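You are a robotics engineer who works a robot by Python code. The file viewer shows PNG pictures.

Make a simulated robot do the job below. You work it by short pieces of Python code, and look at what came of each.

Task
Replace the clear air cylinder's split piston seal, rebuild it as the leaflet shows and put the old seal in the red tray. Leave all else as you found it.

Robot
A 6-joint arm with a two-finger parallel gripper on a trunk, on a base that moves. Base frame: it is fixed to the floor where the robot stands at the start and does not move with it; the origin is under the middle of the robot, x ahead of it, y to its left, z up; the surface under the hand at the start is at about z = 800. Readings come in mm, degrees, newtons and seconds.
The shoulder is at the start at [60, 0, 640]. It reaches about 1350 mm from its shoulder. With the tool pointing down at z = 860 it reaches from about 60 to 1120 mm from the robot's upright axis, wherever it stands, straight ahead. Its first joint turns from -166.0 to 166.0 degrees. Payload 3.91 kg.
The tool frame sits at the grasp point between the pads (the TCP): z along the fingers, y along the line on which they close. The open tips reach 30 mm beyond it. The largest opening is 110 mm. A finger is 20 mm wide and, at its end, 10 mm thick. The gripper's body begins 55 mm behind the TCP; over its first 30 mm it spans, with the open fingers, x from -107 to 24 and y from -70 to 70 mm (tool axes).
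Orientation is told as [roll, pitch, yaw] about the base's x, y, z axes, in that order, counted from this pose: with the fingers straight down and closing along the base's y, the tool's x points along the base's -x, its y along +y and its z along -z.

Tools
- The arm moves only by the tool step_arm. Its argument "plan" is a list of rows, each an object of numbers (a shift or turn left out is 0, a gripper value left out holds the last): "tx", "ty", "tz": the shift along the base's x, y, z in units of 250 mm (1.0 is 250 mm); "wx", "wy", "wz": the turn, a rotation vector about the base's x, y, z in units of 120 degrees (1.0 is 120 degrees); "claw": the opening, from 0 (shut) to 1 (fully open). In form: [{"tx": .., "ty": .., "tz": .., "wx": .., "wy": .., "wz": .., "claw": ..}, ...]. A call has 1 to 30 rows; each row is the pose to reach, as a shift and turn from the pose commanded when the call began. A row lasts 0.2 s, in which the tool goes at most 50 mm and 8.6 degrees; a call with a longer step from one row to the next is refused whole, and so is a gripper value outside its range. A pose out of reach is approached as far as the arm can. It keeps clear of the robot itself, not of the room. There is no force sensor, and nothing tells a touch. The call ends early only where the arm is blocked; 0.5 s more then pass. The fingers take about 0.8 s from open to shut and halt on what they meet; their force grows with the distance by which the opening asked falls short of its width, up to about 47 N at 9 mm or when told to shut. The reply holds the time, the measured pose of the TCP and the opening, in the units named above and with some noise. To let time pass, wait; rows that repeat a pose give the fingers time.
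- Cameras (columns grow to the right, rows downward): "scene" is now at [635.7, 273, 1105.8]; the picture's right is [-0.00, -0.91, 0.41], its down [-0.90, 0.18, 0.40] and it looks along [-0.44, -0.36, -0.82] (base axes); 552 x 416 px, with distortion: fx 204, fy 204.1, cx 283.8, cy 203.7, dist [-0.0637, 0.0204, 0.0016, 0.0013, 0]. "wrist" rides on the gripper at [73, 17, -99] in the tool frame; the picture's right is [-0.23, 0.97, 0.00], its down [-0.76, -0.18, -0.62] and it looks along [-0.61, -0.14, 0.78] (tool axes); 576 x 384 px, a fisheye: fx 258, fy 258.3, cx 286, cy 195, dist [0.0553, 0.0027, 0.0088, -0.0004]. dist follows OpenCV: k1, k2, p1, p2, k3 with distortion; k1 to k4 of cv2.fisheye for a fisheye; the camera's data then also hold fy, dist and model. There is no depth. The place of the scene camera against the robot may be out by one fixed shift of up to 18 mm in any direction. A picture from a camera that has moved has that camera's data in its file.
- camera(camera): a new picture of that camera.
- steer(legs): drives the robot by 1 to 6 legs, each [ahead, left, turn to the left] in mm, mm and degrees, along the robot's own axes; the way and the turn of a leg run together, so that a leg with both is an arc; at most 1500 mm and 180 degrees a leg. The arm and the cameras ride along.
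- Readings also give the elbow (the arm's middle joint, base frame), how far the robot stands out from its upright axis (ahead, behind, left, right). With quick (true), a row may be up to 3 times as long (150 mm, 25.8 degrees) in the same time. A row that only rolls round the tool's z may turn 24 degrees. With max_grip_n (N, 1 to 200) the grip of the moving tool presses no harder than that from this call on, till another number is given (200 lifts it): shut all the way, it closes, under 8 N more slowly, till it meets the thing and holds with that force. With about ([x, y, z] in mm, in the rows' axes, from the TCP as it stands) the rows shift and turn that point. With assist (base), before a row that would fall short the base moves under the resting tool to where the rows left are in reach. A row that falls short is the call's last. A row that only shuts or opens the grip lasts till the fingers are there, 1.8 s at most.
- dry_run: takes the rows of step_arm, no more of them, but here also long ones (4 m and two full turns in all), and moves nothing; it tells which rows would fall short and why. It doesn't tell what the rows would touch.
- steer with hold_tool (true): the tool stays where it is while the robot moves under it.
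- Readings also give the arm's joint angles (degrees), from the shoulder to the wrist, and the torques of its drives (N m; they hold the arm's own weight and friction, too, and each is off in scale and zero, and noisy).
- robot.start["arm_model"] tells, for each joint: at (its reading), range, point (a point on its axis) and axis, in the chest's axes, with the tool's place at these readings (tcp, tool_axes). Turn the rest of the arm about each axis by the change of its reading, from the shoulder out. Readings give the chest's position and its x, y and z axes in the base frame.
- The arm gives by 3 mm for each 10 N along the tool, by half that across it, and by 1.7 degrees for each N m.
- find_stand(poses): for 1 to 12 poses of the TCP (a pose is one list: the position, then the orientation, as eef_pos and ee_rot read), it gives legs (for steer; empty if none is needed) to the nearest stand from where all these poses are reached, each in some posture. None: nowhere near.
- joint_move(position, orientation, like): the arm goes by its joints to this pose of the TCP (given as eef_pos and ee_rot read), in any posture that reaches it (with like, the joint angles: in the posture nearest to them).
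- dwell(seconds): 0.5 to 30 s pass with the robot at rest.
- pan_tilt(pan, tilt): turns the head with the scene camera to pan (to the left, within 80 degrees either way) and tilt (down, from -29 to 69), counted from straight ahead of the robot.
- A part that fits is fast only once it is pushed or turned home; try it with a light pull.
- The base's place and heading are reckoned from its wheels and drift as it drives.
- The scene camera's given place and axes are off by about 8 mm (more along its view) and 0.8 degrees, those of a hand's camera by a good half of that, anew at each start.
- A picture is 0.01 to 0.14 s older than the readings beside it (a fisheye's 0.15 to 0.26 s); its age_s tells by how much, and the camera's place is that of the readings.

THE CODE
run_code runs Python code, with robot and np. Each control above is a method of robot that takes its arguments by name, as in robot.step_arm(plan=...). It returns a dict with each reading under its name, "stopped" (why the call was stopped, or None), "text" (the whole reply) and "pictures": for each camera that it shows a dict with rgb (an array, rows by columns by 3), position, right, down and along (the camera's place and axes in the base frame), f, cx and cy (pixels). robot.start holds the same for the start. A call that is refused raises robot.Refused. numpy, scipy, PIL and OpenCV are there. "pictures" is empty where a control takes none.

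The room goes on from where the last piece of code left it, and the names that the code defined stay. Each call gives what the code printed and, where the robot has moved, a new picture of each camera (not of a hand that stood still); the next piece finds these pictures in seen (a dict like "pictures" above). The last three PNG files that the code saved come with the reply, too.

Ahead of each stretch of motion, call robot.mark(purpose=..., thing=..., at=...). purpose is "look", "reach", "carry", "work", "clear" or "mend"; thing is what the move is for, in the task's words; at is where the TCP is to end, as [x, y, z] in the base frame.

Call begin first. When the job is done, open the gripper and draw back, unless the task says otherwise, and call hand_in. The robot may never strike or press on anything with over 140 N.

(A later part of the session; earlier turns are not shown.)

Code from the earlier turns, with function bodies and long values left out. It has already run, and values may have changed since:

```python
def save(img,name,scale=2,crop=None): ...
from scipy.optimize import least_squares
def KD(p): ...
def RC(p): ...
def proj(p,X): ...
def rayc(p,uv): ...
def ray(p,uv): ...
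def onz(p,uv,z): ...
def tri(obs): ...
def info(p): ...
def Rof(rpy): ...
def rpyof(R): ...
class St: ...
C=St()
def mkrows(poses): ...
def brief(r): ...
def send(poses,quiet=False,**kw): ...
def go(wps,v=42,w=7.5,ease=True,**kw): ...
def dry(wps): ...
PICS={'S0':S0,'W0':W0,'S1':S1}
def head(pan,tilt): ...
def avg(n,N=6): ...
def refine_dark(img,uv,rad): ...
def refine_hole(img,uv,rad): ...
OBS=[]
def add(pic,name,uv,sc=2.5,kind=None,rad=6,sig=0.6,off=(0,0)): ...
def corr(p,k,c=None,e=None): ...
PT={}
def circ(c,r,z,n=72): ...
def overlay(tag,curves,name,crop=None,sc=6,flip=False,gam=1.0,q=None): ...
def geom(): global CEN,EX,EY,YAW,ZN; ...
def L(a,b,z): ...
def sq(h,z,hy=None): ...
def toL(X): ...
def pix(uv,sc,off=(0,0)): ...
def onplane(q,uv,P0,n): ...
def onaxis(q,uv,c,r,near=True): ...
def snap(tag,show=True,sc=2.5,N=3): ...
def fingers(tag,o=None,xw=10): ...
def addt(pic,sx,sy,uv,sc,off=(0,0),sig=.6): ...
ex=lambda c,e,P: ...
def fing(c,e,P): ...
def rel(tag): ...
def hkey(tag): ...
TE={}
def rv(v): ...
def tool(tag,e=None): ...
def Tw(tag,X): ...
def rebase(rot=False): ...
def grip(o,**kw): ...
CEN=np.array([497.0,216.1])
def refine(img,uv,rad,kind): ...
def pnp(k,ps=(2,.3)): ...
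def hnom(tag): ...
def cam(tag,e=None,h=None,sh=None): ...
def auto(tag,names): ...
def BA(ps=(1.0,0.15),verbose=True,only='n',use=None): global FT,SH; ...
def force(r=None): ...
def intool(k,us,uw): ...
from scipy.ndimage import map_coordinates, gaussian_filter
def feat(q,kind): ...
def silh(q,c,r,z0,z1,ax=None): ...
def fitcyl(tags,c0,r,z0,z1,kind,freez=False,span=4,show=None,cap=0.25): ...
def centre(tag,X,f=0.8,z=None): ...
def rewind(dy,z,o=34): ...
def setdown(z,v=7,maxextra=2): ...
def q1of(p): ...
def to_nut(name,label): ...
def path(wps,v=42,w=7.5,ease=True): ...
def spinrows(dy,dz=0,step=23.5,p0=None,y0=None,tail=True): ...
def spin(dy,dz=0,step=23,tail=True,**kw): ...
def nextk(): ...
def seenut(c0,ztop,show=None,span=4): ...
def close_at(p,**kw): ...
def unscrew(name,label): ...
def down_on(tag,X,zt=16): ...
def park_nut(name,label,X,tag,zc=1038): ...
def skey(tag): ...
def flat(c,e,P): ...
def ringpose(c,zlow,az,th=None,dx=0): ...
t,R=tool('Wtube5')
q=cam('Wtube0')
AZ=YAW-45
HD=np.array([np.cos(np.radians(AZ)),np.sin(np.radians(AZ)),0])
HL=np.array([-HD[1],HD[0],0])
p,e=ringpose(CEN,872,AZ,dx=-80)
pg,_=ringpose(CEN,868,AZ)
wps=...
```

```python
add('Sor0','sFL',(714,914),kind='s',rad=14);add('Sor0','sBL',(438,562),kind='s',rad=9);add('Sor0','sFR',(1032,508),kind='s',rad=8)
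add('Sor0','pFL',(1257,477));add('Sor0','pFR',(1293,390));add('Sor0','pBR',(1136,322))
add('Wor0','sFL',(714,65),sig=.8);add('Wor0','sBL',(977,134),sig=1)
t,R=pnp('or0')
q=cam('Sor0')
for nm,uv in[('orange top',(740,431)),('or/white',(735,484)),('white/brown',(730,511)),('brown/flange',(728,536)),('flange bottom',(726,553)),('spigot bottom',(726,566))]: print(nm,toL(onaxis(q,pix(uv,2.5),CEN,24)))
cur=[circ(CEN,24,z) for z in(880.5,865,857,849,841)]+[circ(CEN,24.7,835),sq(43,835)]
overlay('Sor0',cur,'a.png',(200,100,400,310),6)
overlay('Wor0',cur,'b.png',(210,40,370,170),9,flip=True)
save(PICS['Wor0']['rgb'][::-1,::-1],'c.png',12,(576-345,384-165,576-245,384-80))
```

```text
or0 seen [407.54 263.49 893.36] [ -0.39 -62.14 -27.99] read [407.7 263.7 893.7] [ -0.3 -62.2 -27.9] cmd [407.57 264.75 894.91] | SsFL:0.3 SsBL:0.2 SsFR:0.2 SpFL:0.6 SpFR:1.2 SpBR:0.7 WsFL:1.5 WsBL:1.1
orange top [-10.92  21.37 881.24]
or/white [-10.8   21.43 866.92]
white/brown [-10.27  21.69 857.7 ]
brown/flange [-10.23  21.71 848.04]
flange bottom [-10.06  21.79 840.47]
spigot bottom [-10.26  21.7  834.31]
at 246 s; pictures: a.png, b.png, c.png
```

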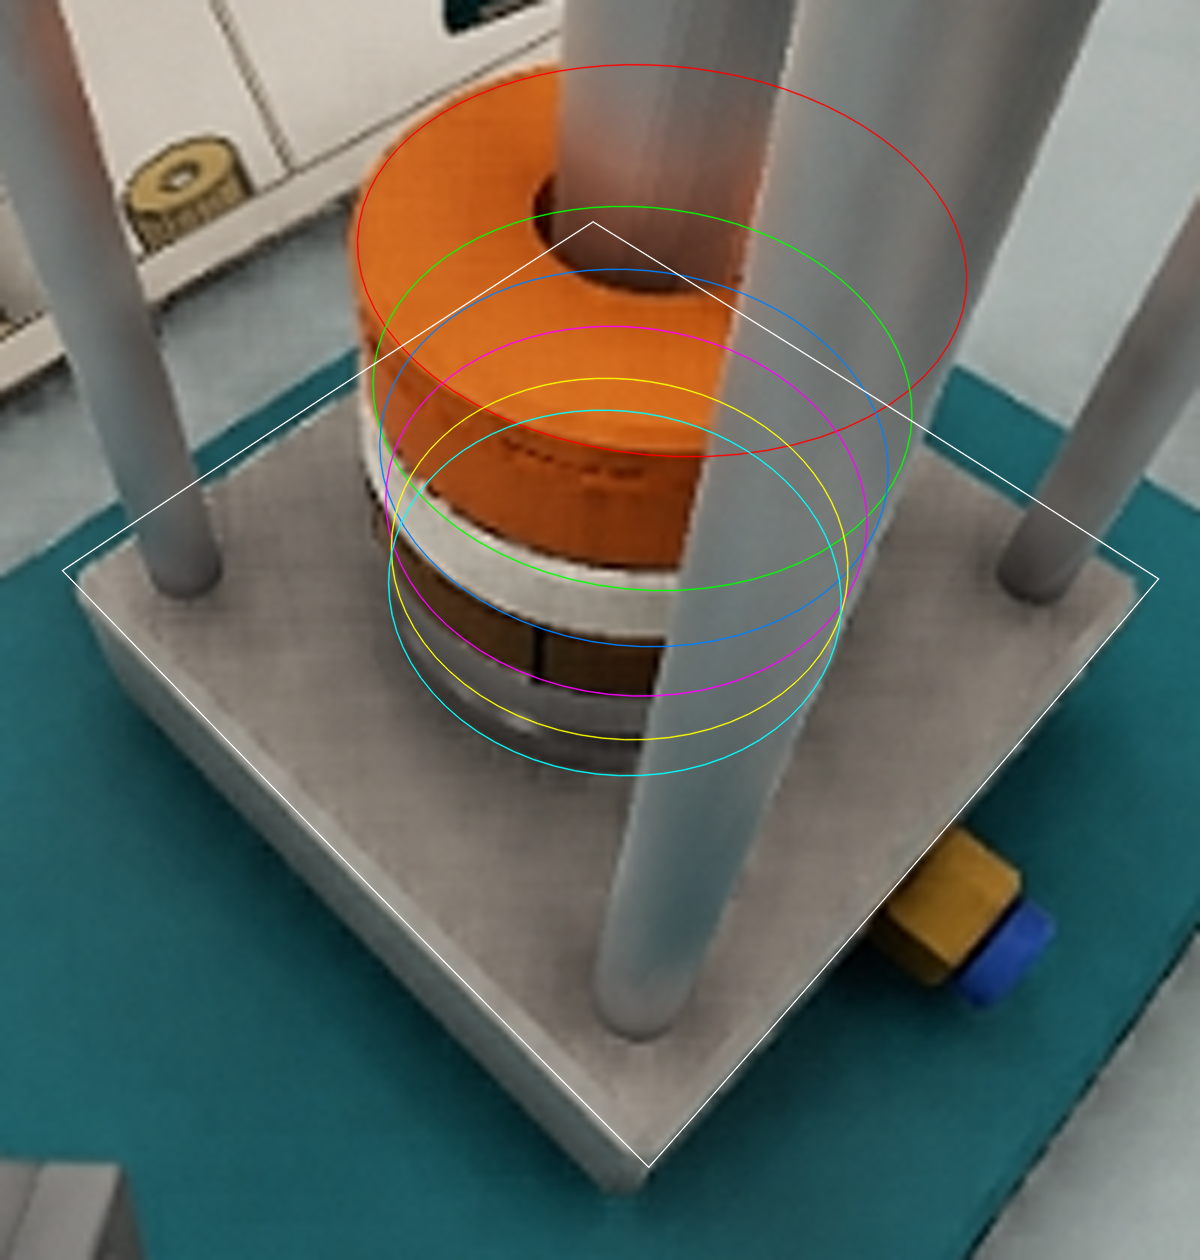

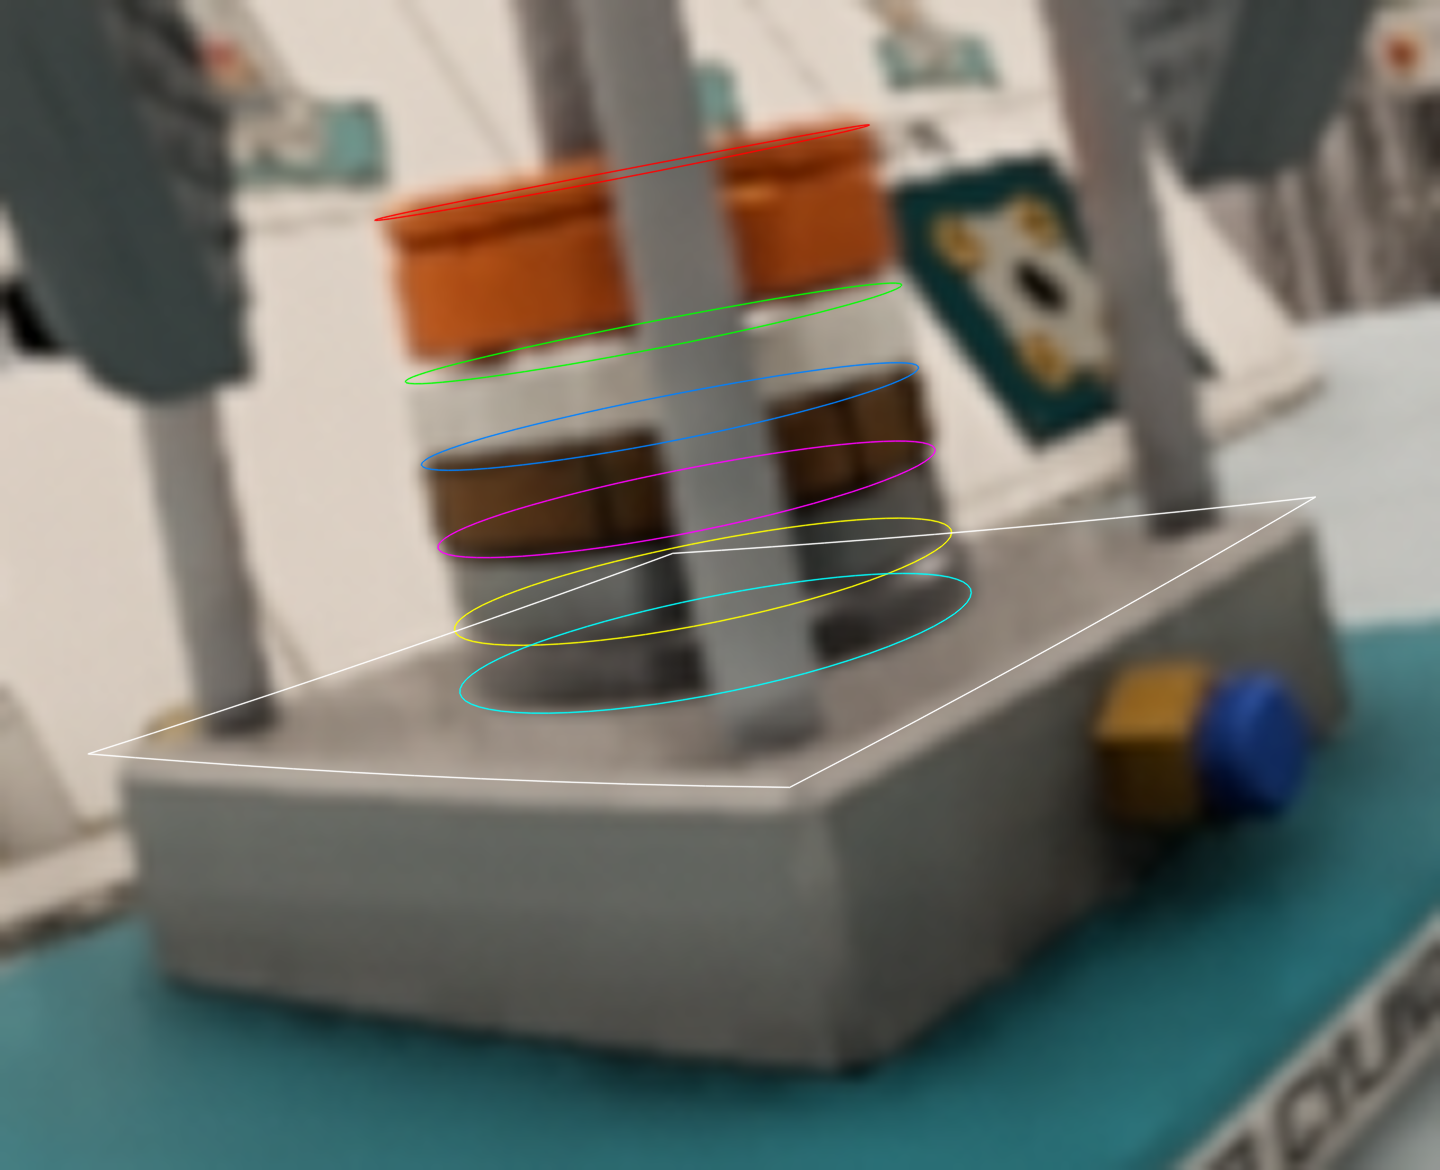

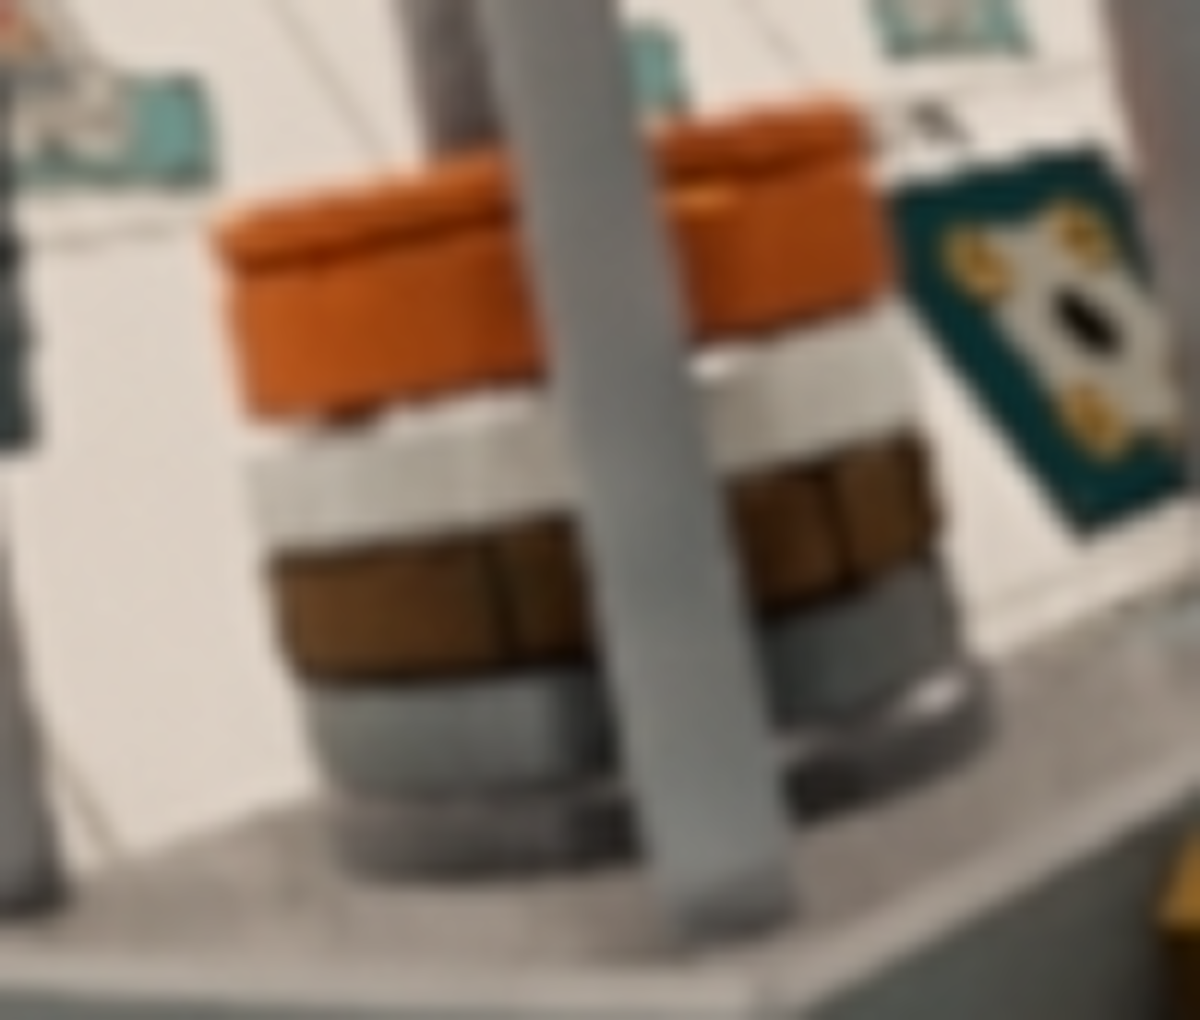

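```python
for sx,sy,uv in[(-1,1,(550,736)),(1,1,(575,848)),(-1,-1,(1118,733)),(1,-1,(1060,838))]: addt('Sor0',sx,sy,uv,2.5,sig=.9)
OBS[:]=[o for o in OBS if o[0][1:] not in('cap1','cap2','cap3','tube1','tube2','tube3')]
BA(verbose=False,only='nst');geom();print(TE['or0'],tool('Wor0')[0])
robot.mark(purpose="reach",thing="orange piston cap",at=[float(v) for v in pg])
head(80,0)
snap('or1',show=False)
def seg(a,b,n): return np.linspace(a,b,n)
def rodsil(q,c,r,z0,z1,n=10):
    d=c[:2]-q['position'][:2];D=np.linalg.norm(d);d/=D;l=np.array([-d[1],d[0]]);k=r/D
    return [seg(np.r_[c[:2]+s*r*np.sqrt(1-k*k)*l-r*k*d,z0],np.r_[c[:2]+s*r*np.sqrt(1-k*k)*l-r*k*d,z1],n) for s in(1,-1)]
G=dict(zb=810.5,hb=43.,pa=65.,pb=80.,zp=800.5,rr=4.)
def sidemodel(q,G=G):
    E=[]
    for n_ in('FL','BL','FR'): E+=rodsil(q,PT['t'+n_],G['rr'],838,900 if n_=='FL' else 862,12)
    h=G['hb'];E+=[seg(L(-h,h-4,G['zb']),L(-h,12,G['zb']),8),seg(L(-h+4,h,G['zb']),L(h-4,h,G['zb']),14),seg(L(-h,-14,G['zb']),L(-h,-h+4,G['zb']),6)]
    E+=[seg(L(-G['pa']+3,G['pb'],G['zp']),L(G['pa']-3,G['pb'],G['zp']),14)]
    return E
overlay('Wor1',sidemodel(cam('Wor1')),'b.png',(160,0,430,200),6,flip=True)
```

```text
cost 89.90798489975059 n 330 F [ 9.24  0.75 29.86] [0.09 0.1  0.62] SH [11.96  9.14 -1.06] [0.08 0.07 0.17]
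S-24,26 [-55.65 -49.18 -19.95] [-0.46  0.33  0.57 -0.14 -0.08  0.14] sd [0.8  0.78 0.96 0.17 0.16 0.15]
S0,28 [-51.67  -0.22 -10.42] [ 0.47 -0.35  1.54 -0.05 -0.08  0.02] sd [0.19 0.13 0.64 0.07 0.07 0.08]
S3,-22 [-153.49    5.5   -27.17] [ 0.79  2.17 -0.47  0.08 -0.18 -0.02] sd [0.89 0.99 1.1  0.17 0.18 0.19]
S35,15 [-78.36  69.5  -26.21] [ 0.81  0.73  0.51 -0.22 -0.28 -0.25] sd [0.87 0.85 1.   0.14 0.14 0.14]
W [  71.42   12.18 -100.68] [ 1.05 -0.68 -0.12  0.02  0.24  0.1 ] sd [0.31 0.23 0.73 0.07 0.07 0.08]
nBL [519.23 257.42 962.35] sd [0.3  0.31 0.66]
nBR [538.09 194.22 962.2 ] sd [0.29 0.28 0.65]
nFL [456.05 238.55 962.24] sd [0.31 0.3  0.67]
nFR [475.03 175.29 962.2 ] sd [0.29 0.29 0.67]
sBL [530.98 301.71 812.49] sd [0.37 0.41 0.75]
sBR [572.24 164.08 812.86] sd [0.36 0.33 0.76]
sFL [421.85 269.17 812.75] sd [0.39 0.38 0.75]
sFR [463.29 131.44 812.5 ] sd [0.34 0.35 0.74]
seal [617.75 508.65 809.5 ] sd [0.96 1.49 1.97]
tBL [519.14 257.53 961.28] sd [0.33 0.34 0.73]
tBR [538.1  194.14 961.2 ] sd [0.32 0.33 0.73]
tFL [456.05 238.38 961.12] sd [0.35 0.33 0.73]
tFR [474.94 175.29 961.21] sd [0.33 0.33 0.72]
[497.1  216.37] 962.2476607305149 16.662667583873553 65.88770907331107 66.00433023351064
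[-0.28 -0.04 -0.42 -0.03  0.06 -0.1 ] [407.42 263.66 893.28]
t 248.0 pos [407.8, 263.8, 893.9] rot [-0.3, -62.1, -28.0] open 57.7 stopped None | cmd [407.57 264.75 894.91] [  0.   -62.   -28.37] 
   q [-61.8, -14.2, 0.0, 134.4, -65.4, 76.5, 117.2] tq [-0.28, -10.8, 1.03, -25.56, -1.41, 0.83, 0.1]
[453.0, 305.0, 415.0, 305.0] [79.9, 0.0]
at 248 s; pictures: scene, wrist, b.png
```

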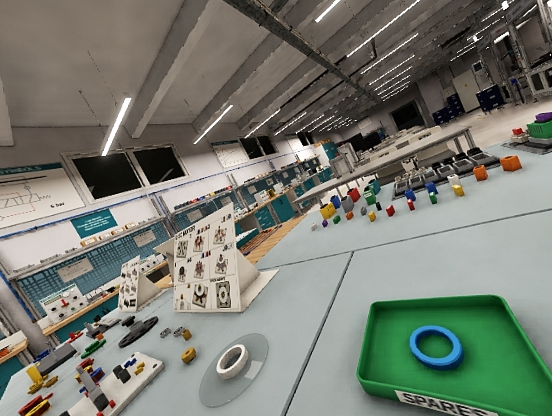

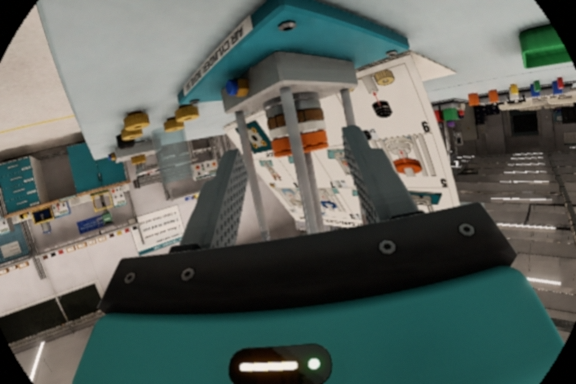

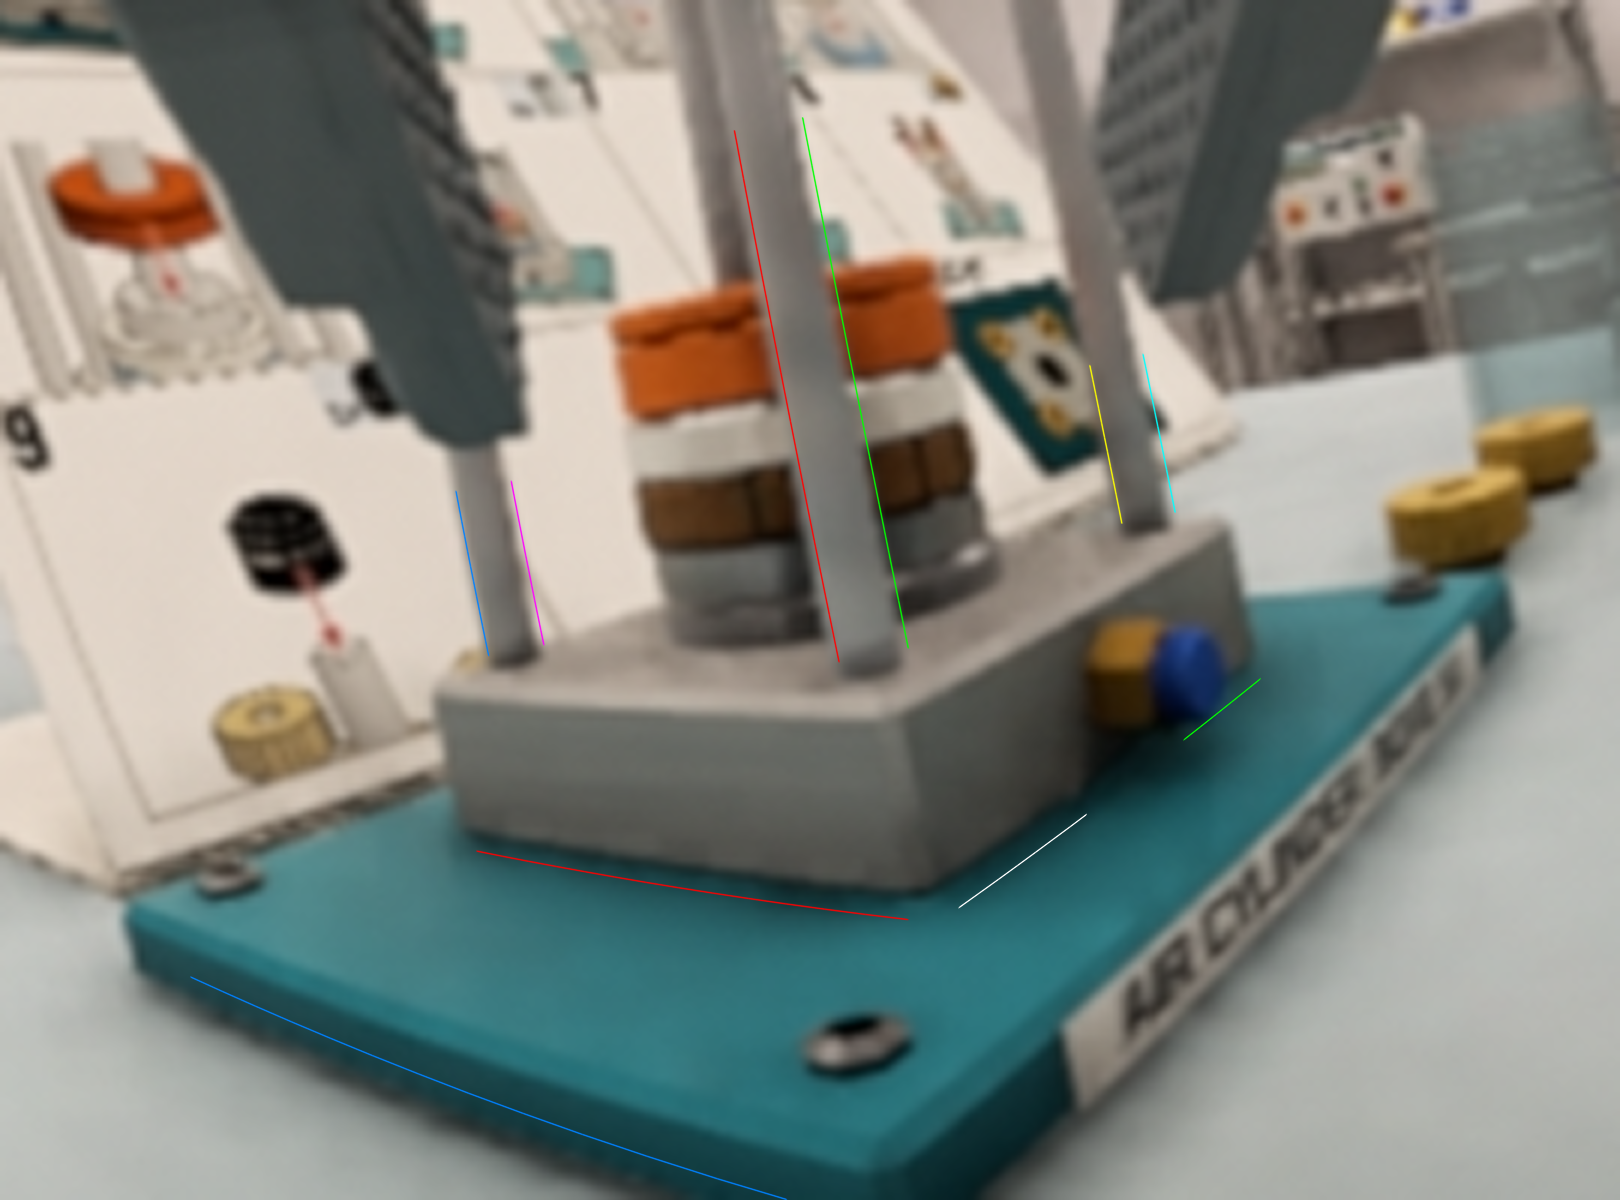

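```python
def edgesearch(q,E,rng=3.0,minmag=4):
    img=gaussian_filter(q['rgb'].astype(float),(.6,.6,0));out=[]
    ts=np.arange(-rng-1,rng+1.01,.25)
    for ei,e in enumerate(E):
        uv=proj(q,e);d=np.gradient(uv,axis=0);nn=np.c_[d[:,1],-d[:,0]];nn/=np.linalg.norm(nn,axis=1,keepdims=True)
        for i in range(len(e)):
            P=uv[i]+ts[:,None]*nn[i]
            if P.min()<1 or P[:,0].max()>img.shape[1]-2 or P[:,1].max()>img.shape[0]-2: continue
            pr=np.stack([map_coordinates(img[...,c],[P[:,1],P[:,0]],order=1) for c in range(3)],1)
            g=np.linalg.norm(pr[4:]-pr[:-4],axis=1);tc=ts[2:-2];gw=g*np.exp(-.5*(tc/(rng*1.2))**2);j=np.argmax(gw)
            if j<2 or j>len(g)-3 or g[j]<minmag: continue
            w=np.clip(g[j-2:j+3]-g[j-2:j+3].min()*.9,1e-6,None);out.append((ei,i,uv[i]+nn[i]*(w@tc[j-2:j+3]/w.sum()),nn[i],min(1,g[j]/25)))
    return out
def edgefit(tag,model,ps=(1.5,.12),rngs=(3.5,2,1.5),show=None,crop=(150,0,450,220)):
    k=skey(tag);e=np.zeros(6)
    for rng in rngs:
        q=cam(tag,e);E=model(q);M=edgesearch(q,E,rng)
        X=np.array([E[m[0]][m[1]] for m in M]);U=np.array([m[2] for m in M]);N=np.array([m[3] for m in M]);Wt=np.array([m[4] for m in M])
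        f=lambda e:np.r_[((proj(cam(tag,e),X)-U)*N).sum(1)*Wt/.6,e/np.repeat(ps,3)]
        sol=least_squares(f,e,loss='cauchy',f_scale=1.2);e=sol.x
    TE[k]=e;t,R=tool(tag);res=((proj(cam(tag),X)-U)*N).sum(1);ids=np.array([m[0] for m in M])
    print(tag,'seen',t,rpyof(R),'read',PICS[tag]['tcp'],'| res',np.array([np.median(res[ids==i]) if (ids==i).any() else 9 for i in range(len(E))]).round(1))
    if show: overlay(tag,model(cam(tag)),show,crop,5,flip=True)
    return t,R
G.update(zb=812.6,zp=800.3,pa=66,pb=81.5)
def arc(q,c,r,z,a0,a1,n=8):
    d=q['position'][:2]-c[:2];a=np.arctan2(d[1],d[0])+np.radians(np.linspace(a0,a1,n));return np.c_[c[0]+r*np.cos(a),c[1]+r*np.sin(a),np.full(n,z)]
def sidemodel(q,G=G):
    E=[]
    for n_ in('FL','BL','FR'): E+=rodsil(q,PT['t'+n_],G['rr'],838,900 if n_=='FL' else 862,12)
    h=G['hb'];E+=[seg(L(-h,h-4,G['zb']),L(-h,14,G['zb']),8),seg(L(-h+4,h,G['zb']),L(h-4,h,G['zb']),14)]
    return E
t_or0=tool('Wor0')[0].copy();sv=TE['or0'].copy()
t,R=edgefit('Wor1',sidemodel,show='b.png');print('BA pose',t_or0)
q=cam('Wor1')
for z0 in(849,858,867,881):
    E=[arc(q,CEN,24,z0,-70,-25),arc(q,CEN,24,z0,25,70)];M=edgesearch(q,E,2.5)
    print(z0,np.median([onaxis(q,m[2],CEN,24)[2] for m in M]))
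```

```text
Wor1 seen [406.69 263.5  892.48] [ -0.19 -62.11 -28.06] read [407.8 263.8 893.9] | res [-0.3  0.2  0.3 -0.3  0.1 -0.1 -0.1 -0. ]
BA pose [407.42 263.66 893.28]
849 848.0772241194002
858 858.0836328666261
867 866.2912251147305
881 880.9830078471325
at 248 s; pictures: b.png
```

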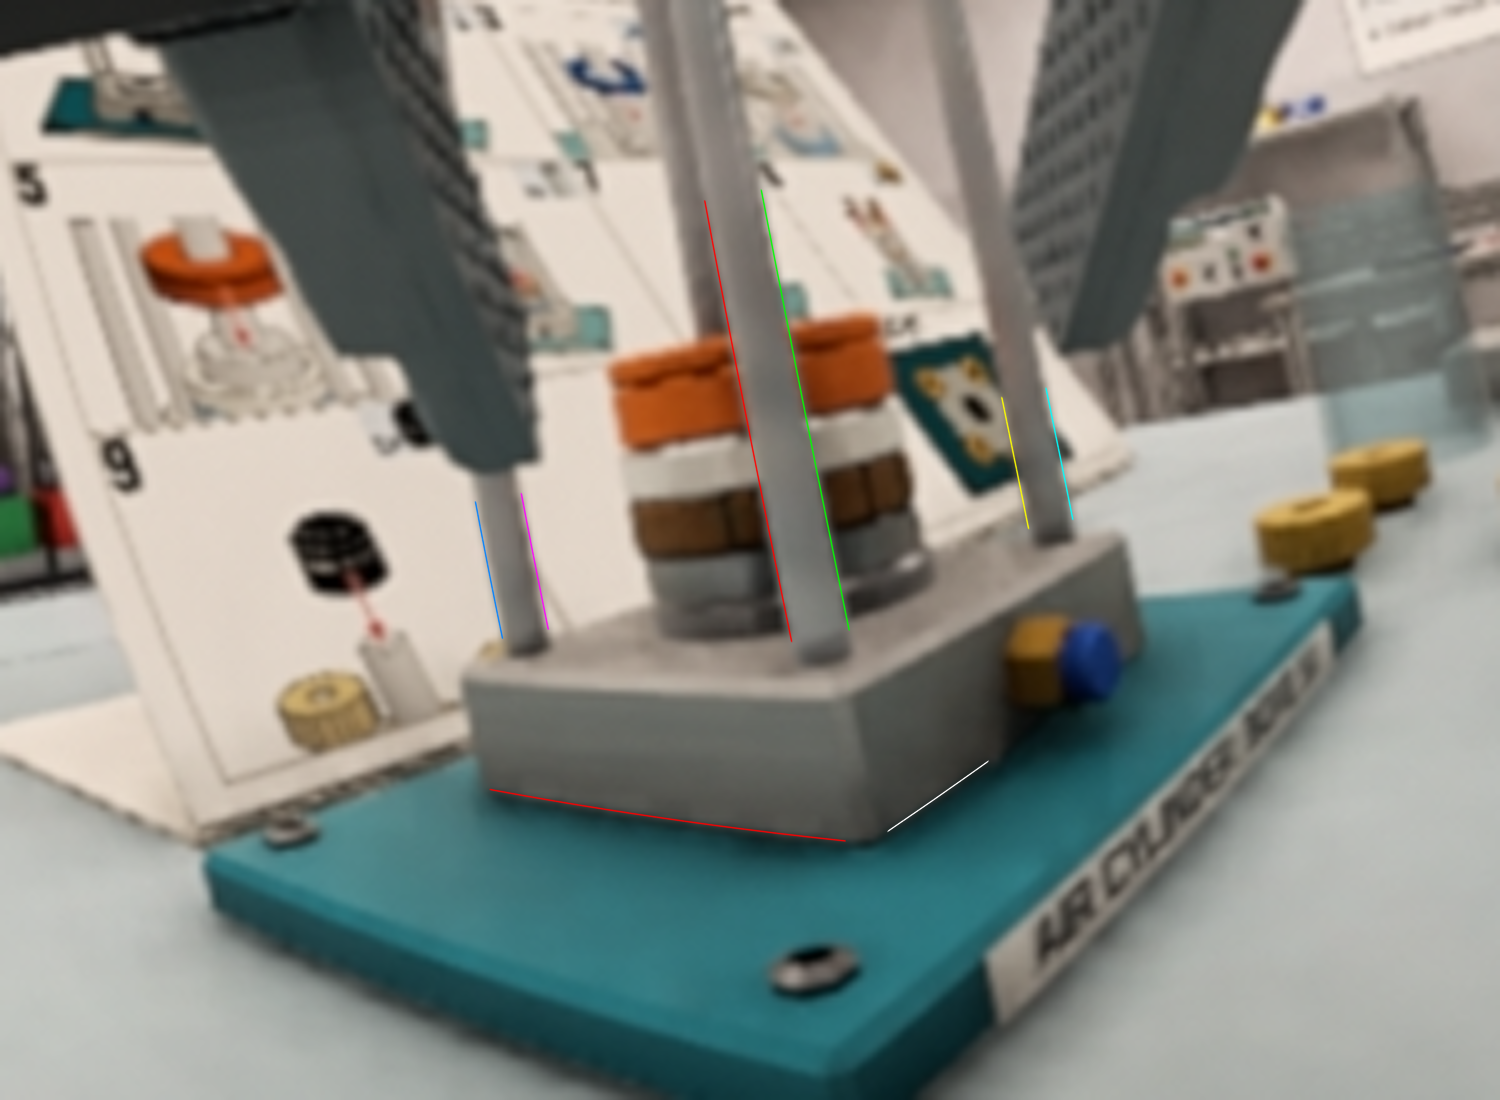

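```python
def Gof(t,R): return t+R@np.array([10,0,30.])
def rep(t,R):
    g=Gof(t,R);d=g-np.r_[CEN,0];print('corner: along %.1f side %.1f z %.1f'%(d@HD,d@HL,g[2]));return np.array([d@HD,d@HL,g[2]])
def sidefit(k,show='b.png'):
    snap(k,show=False,N=4);t,R=edgefit('W%s'%k,sidemodel,show=show);return rep(t,R)
def sidemove(cur,tgt,v=15,o=None,**kw):
    d=np.array(tgt)-cur;return go([(C.p+d[0]*HD+d[1]*HL+[0,0,d[2]],None,o)],v=v,**kw)
cur=rep(t,R)
sidemove(cur,(-22,0,869),v=18)
cur=sidefit('or2')
```

```text
corner: along -80.1 side -1.5 z 869.6
t 249.6 pos [460.4, 237.0, 893.0] rot [-0.3, -62.1, -28.0] open 57.7 stopped None | cmd [459.4  238.42 894.3 ] [ -0.   -62.   -28.37] 
   q [-53.4, -13.5, 0.0, 133.9, -68.8, 69.8, 114.4] tq [-1.34, -12.17, 0.76, -26.16, -1.46, 0.81, 0.15]
Wor2 seen [459.77 237.28 891.19] [ -0.25 -62.11 -27.98] read [460.4 237.  893. ] | res [-0.2  0.1  0.3 -0.3  0.3 -0.2 -0.  -0. ]
corner: along -20.9 side 0.7 z 868.3
at 250 s; pictures: scene, wrist, b.png
```

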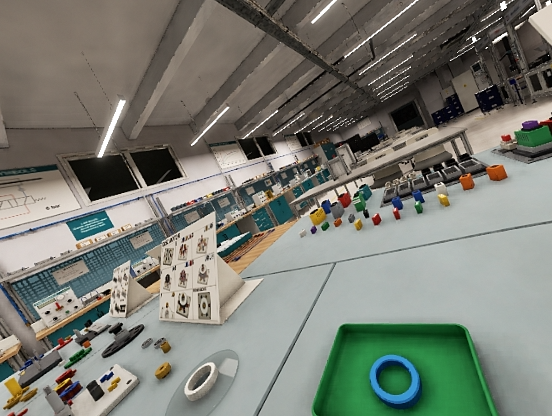

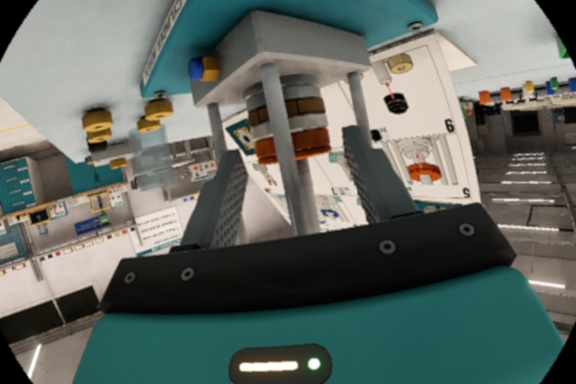

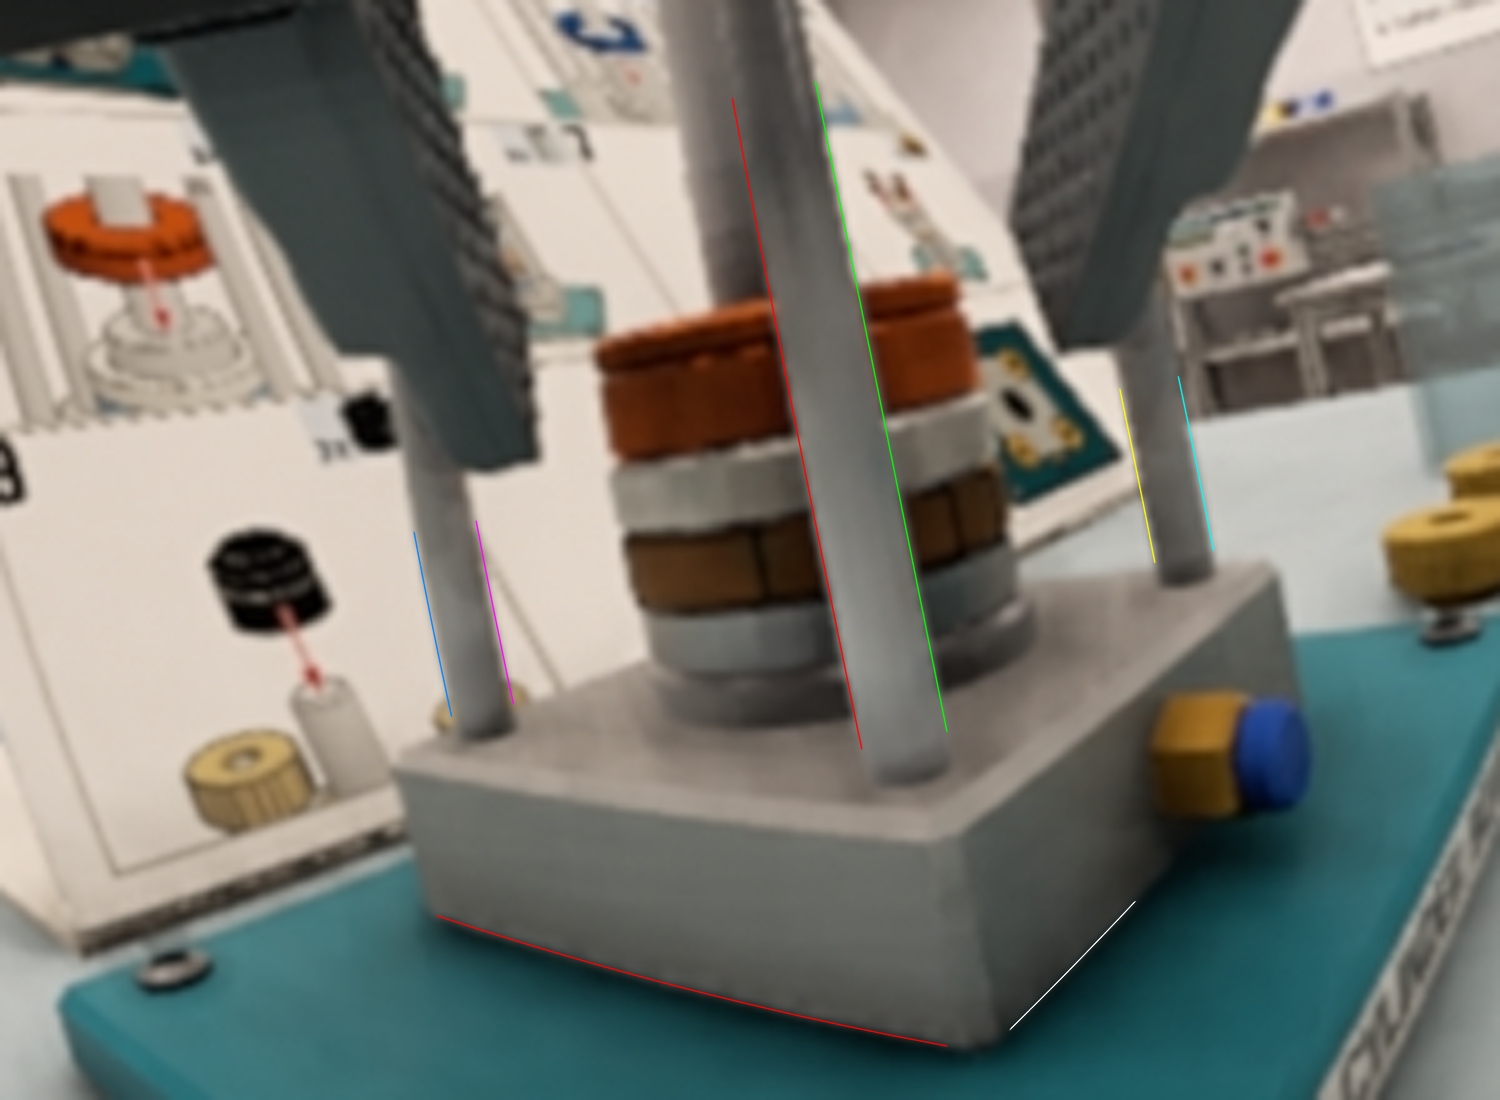

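```python
sidemove(cur,(2,0,868.8),v=9)
cur=sidefit('or3')
```

```text
t 251.1 pos [480.2, 226.3, 893.4] rot [-0.3, -62.1, -28.0] open 57.7 stopped None | cmd [479.26 226.92 894.79] [ -0.   -62.   -28.37] 
   q [-50.2, -13.3, 0.0, 133.7, -70.1, 67.2, 113.4] tq [0.39, -11.64, 0.47, -25.98, -1.6, 0.5, 0.23]
Wor3 seen [478.83 225.33 892.41] [ -0.28 -62.1  -27.99] read [480.2 226.3 893.4] | res [-0.2  0.1  0.3 -0.2  0.3 -0.1 -0.1 -0.1]
corner: along 1.5 side -0.8 z 869.5
at 251 s; pictures: scene, wrist, b.png
```

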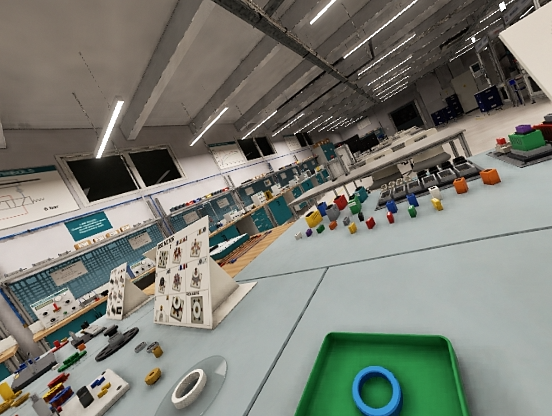

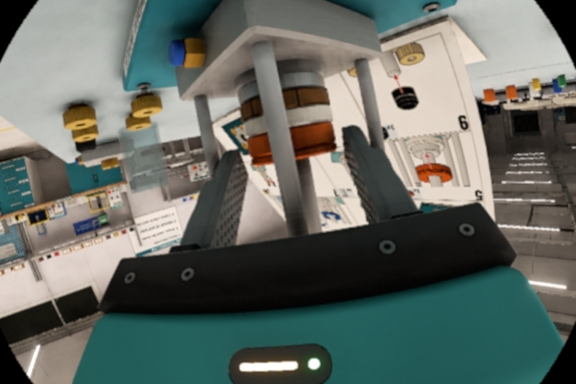

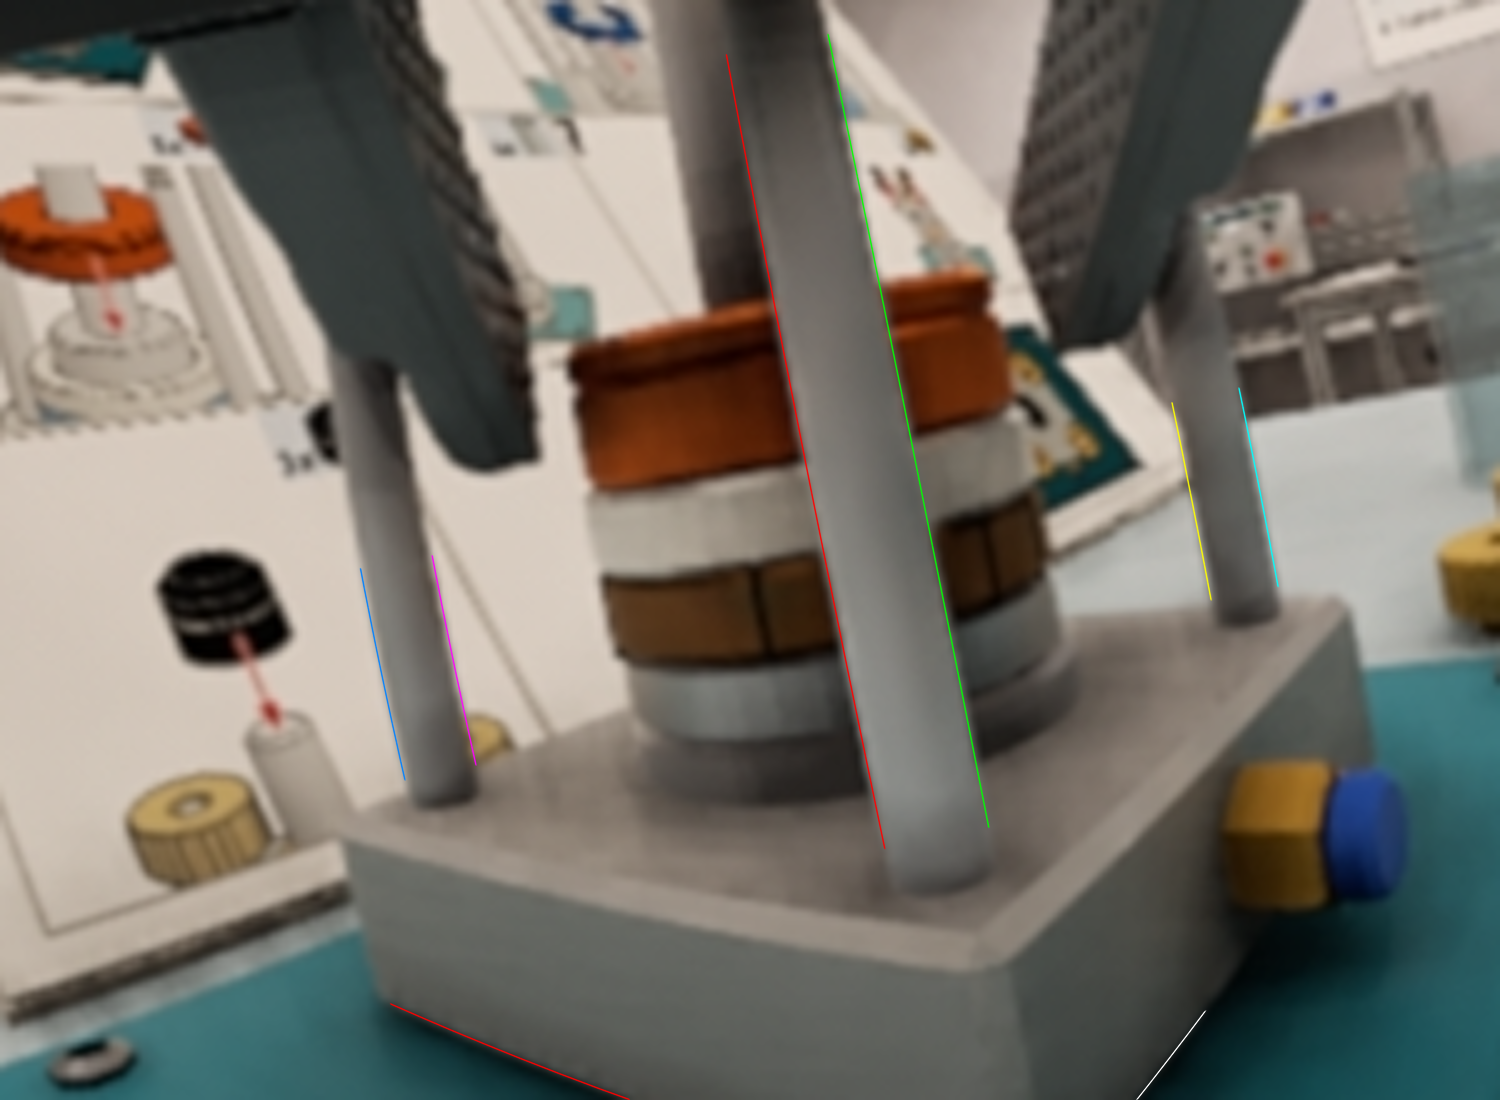

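```python
close_at(C.p+0.6*HL)
cur=sidefit('or4',show='a.png')
robot.mark(purpose="work",thing="orange piston cap",at=[float(v) for v in C.p+[0,0,130]])
go([(C.p+[0,0,7],None,None)],v=4)
cur=sidefit('or5')
```

```text
t 252.4 pos [480.1, 226.4, 893.1] rot [-0.5, -62.1, -28.0] open 46.8 stopped None | cmd [479.55 227.45 894.79] [ -0.   -62.   -28.37] 
   q [-50.2, -13.2, 0.0, 133.6, -70.1, 67.3, 113.4] tq [-0.21, -10.22, 0.97, -23.96, -1.0, -0.31, 0.47]
Wor4 seen [478.78 225.35 892.38] [ -0.36 -62.11 -27.98] read [480.1 226.4 893.1] | res [-0.2  0.4  0.3 -0.2  0.3 -0.2 -0.1 -0.1]
corner: along 1.4 side -0.8 z 869.5
t 253.3 pos [479.6, 225.5, 898.2] rot [-0.2, -61.9, -28.2] open 46.8 stopped None | cmd [479.55 227.45 901.79] [ -0.   -62.   -28.37] 
   q [-50.2, -13.5, 0.0, 133.2, -69.7, 67.4, 112.7] tq [-0.47, -14.54, 0.97, -28.38, -2.5, 0.9, 0.1]
Wor5 seen [479.02 225.56 897.18] [ -0.17 -61.89 -28.12] read [479.6 225.5 898.2] | res [-0.2  0.3  0.3 -0.2  0.3 -0.3 -0.2  0. ]
corner: along 1.5 side -0.5 z 874.2
at 253 s; pictures: scene, wrist, a.png, b.png
```

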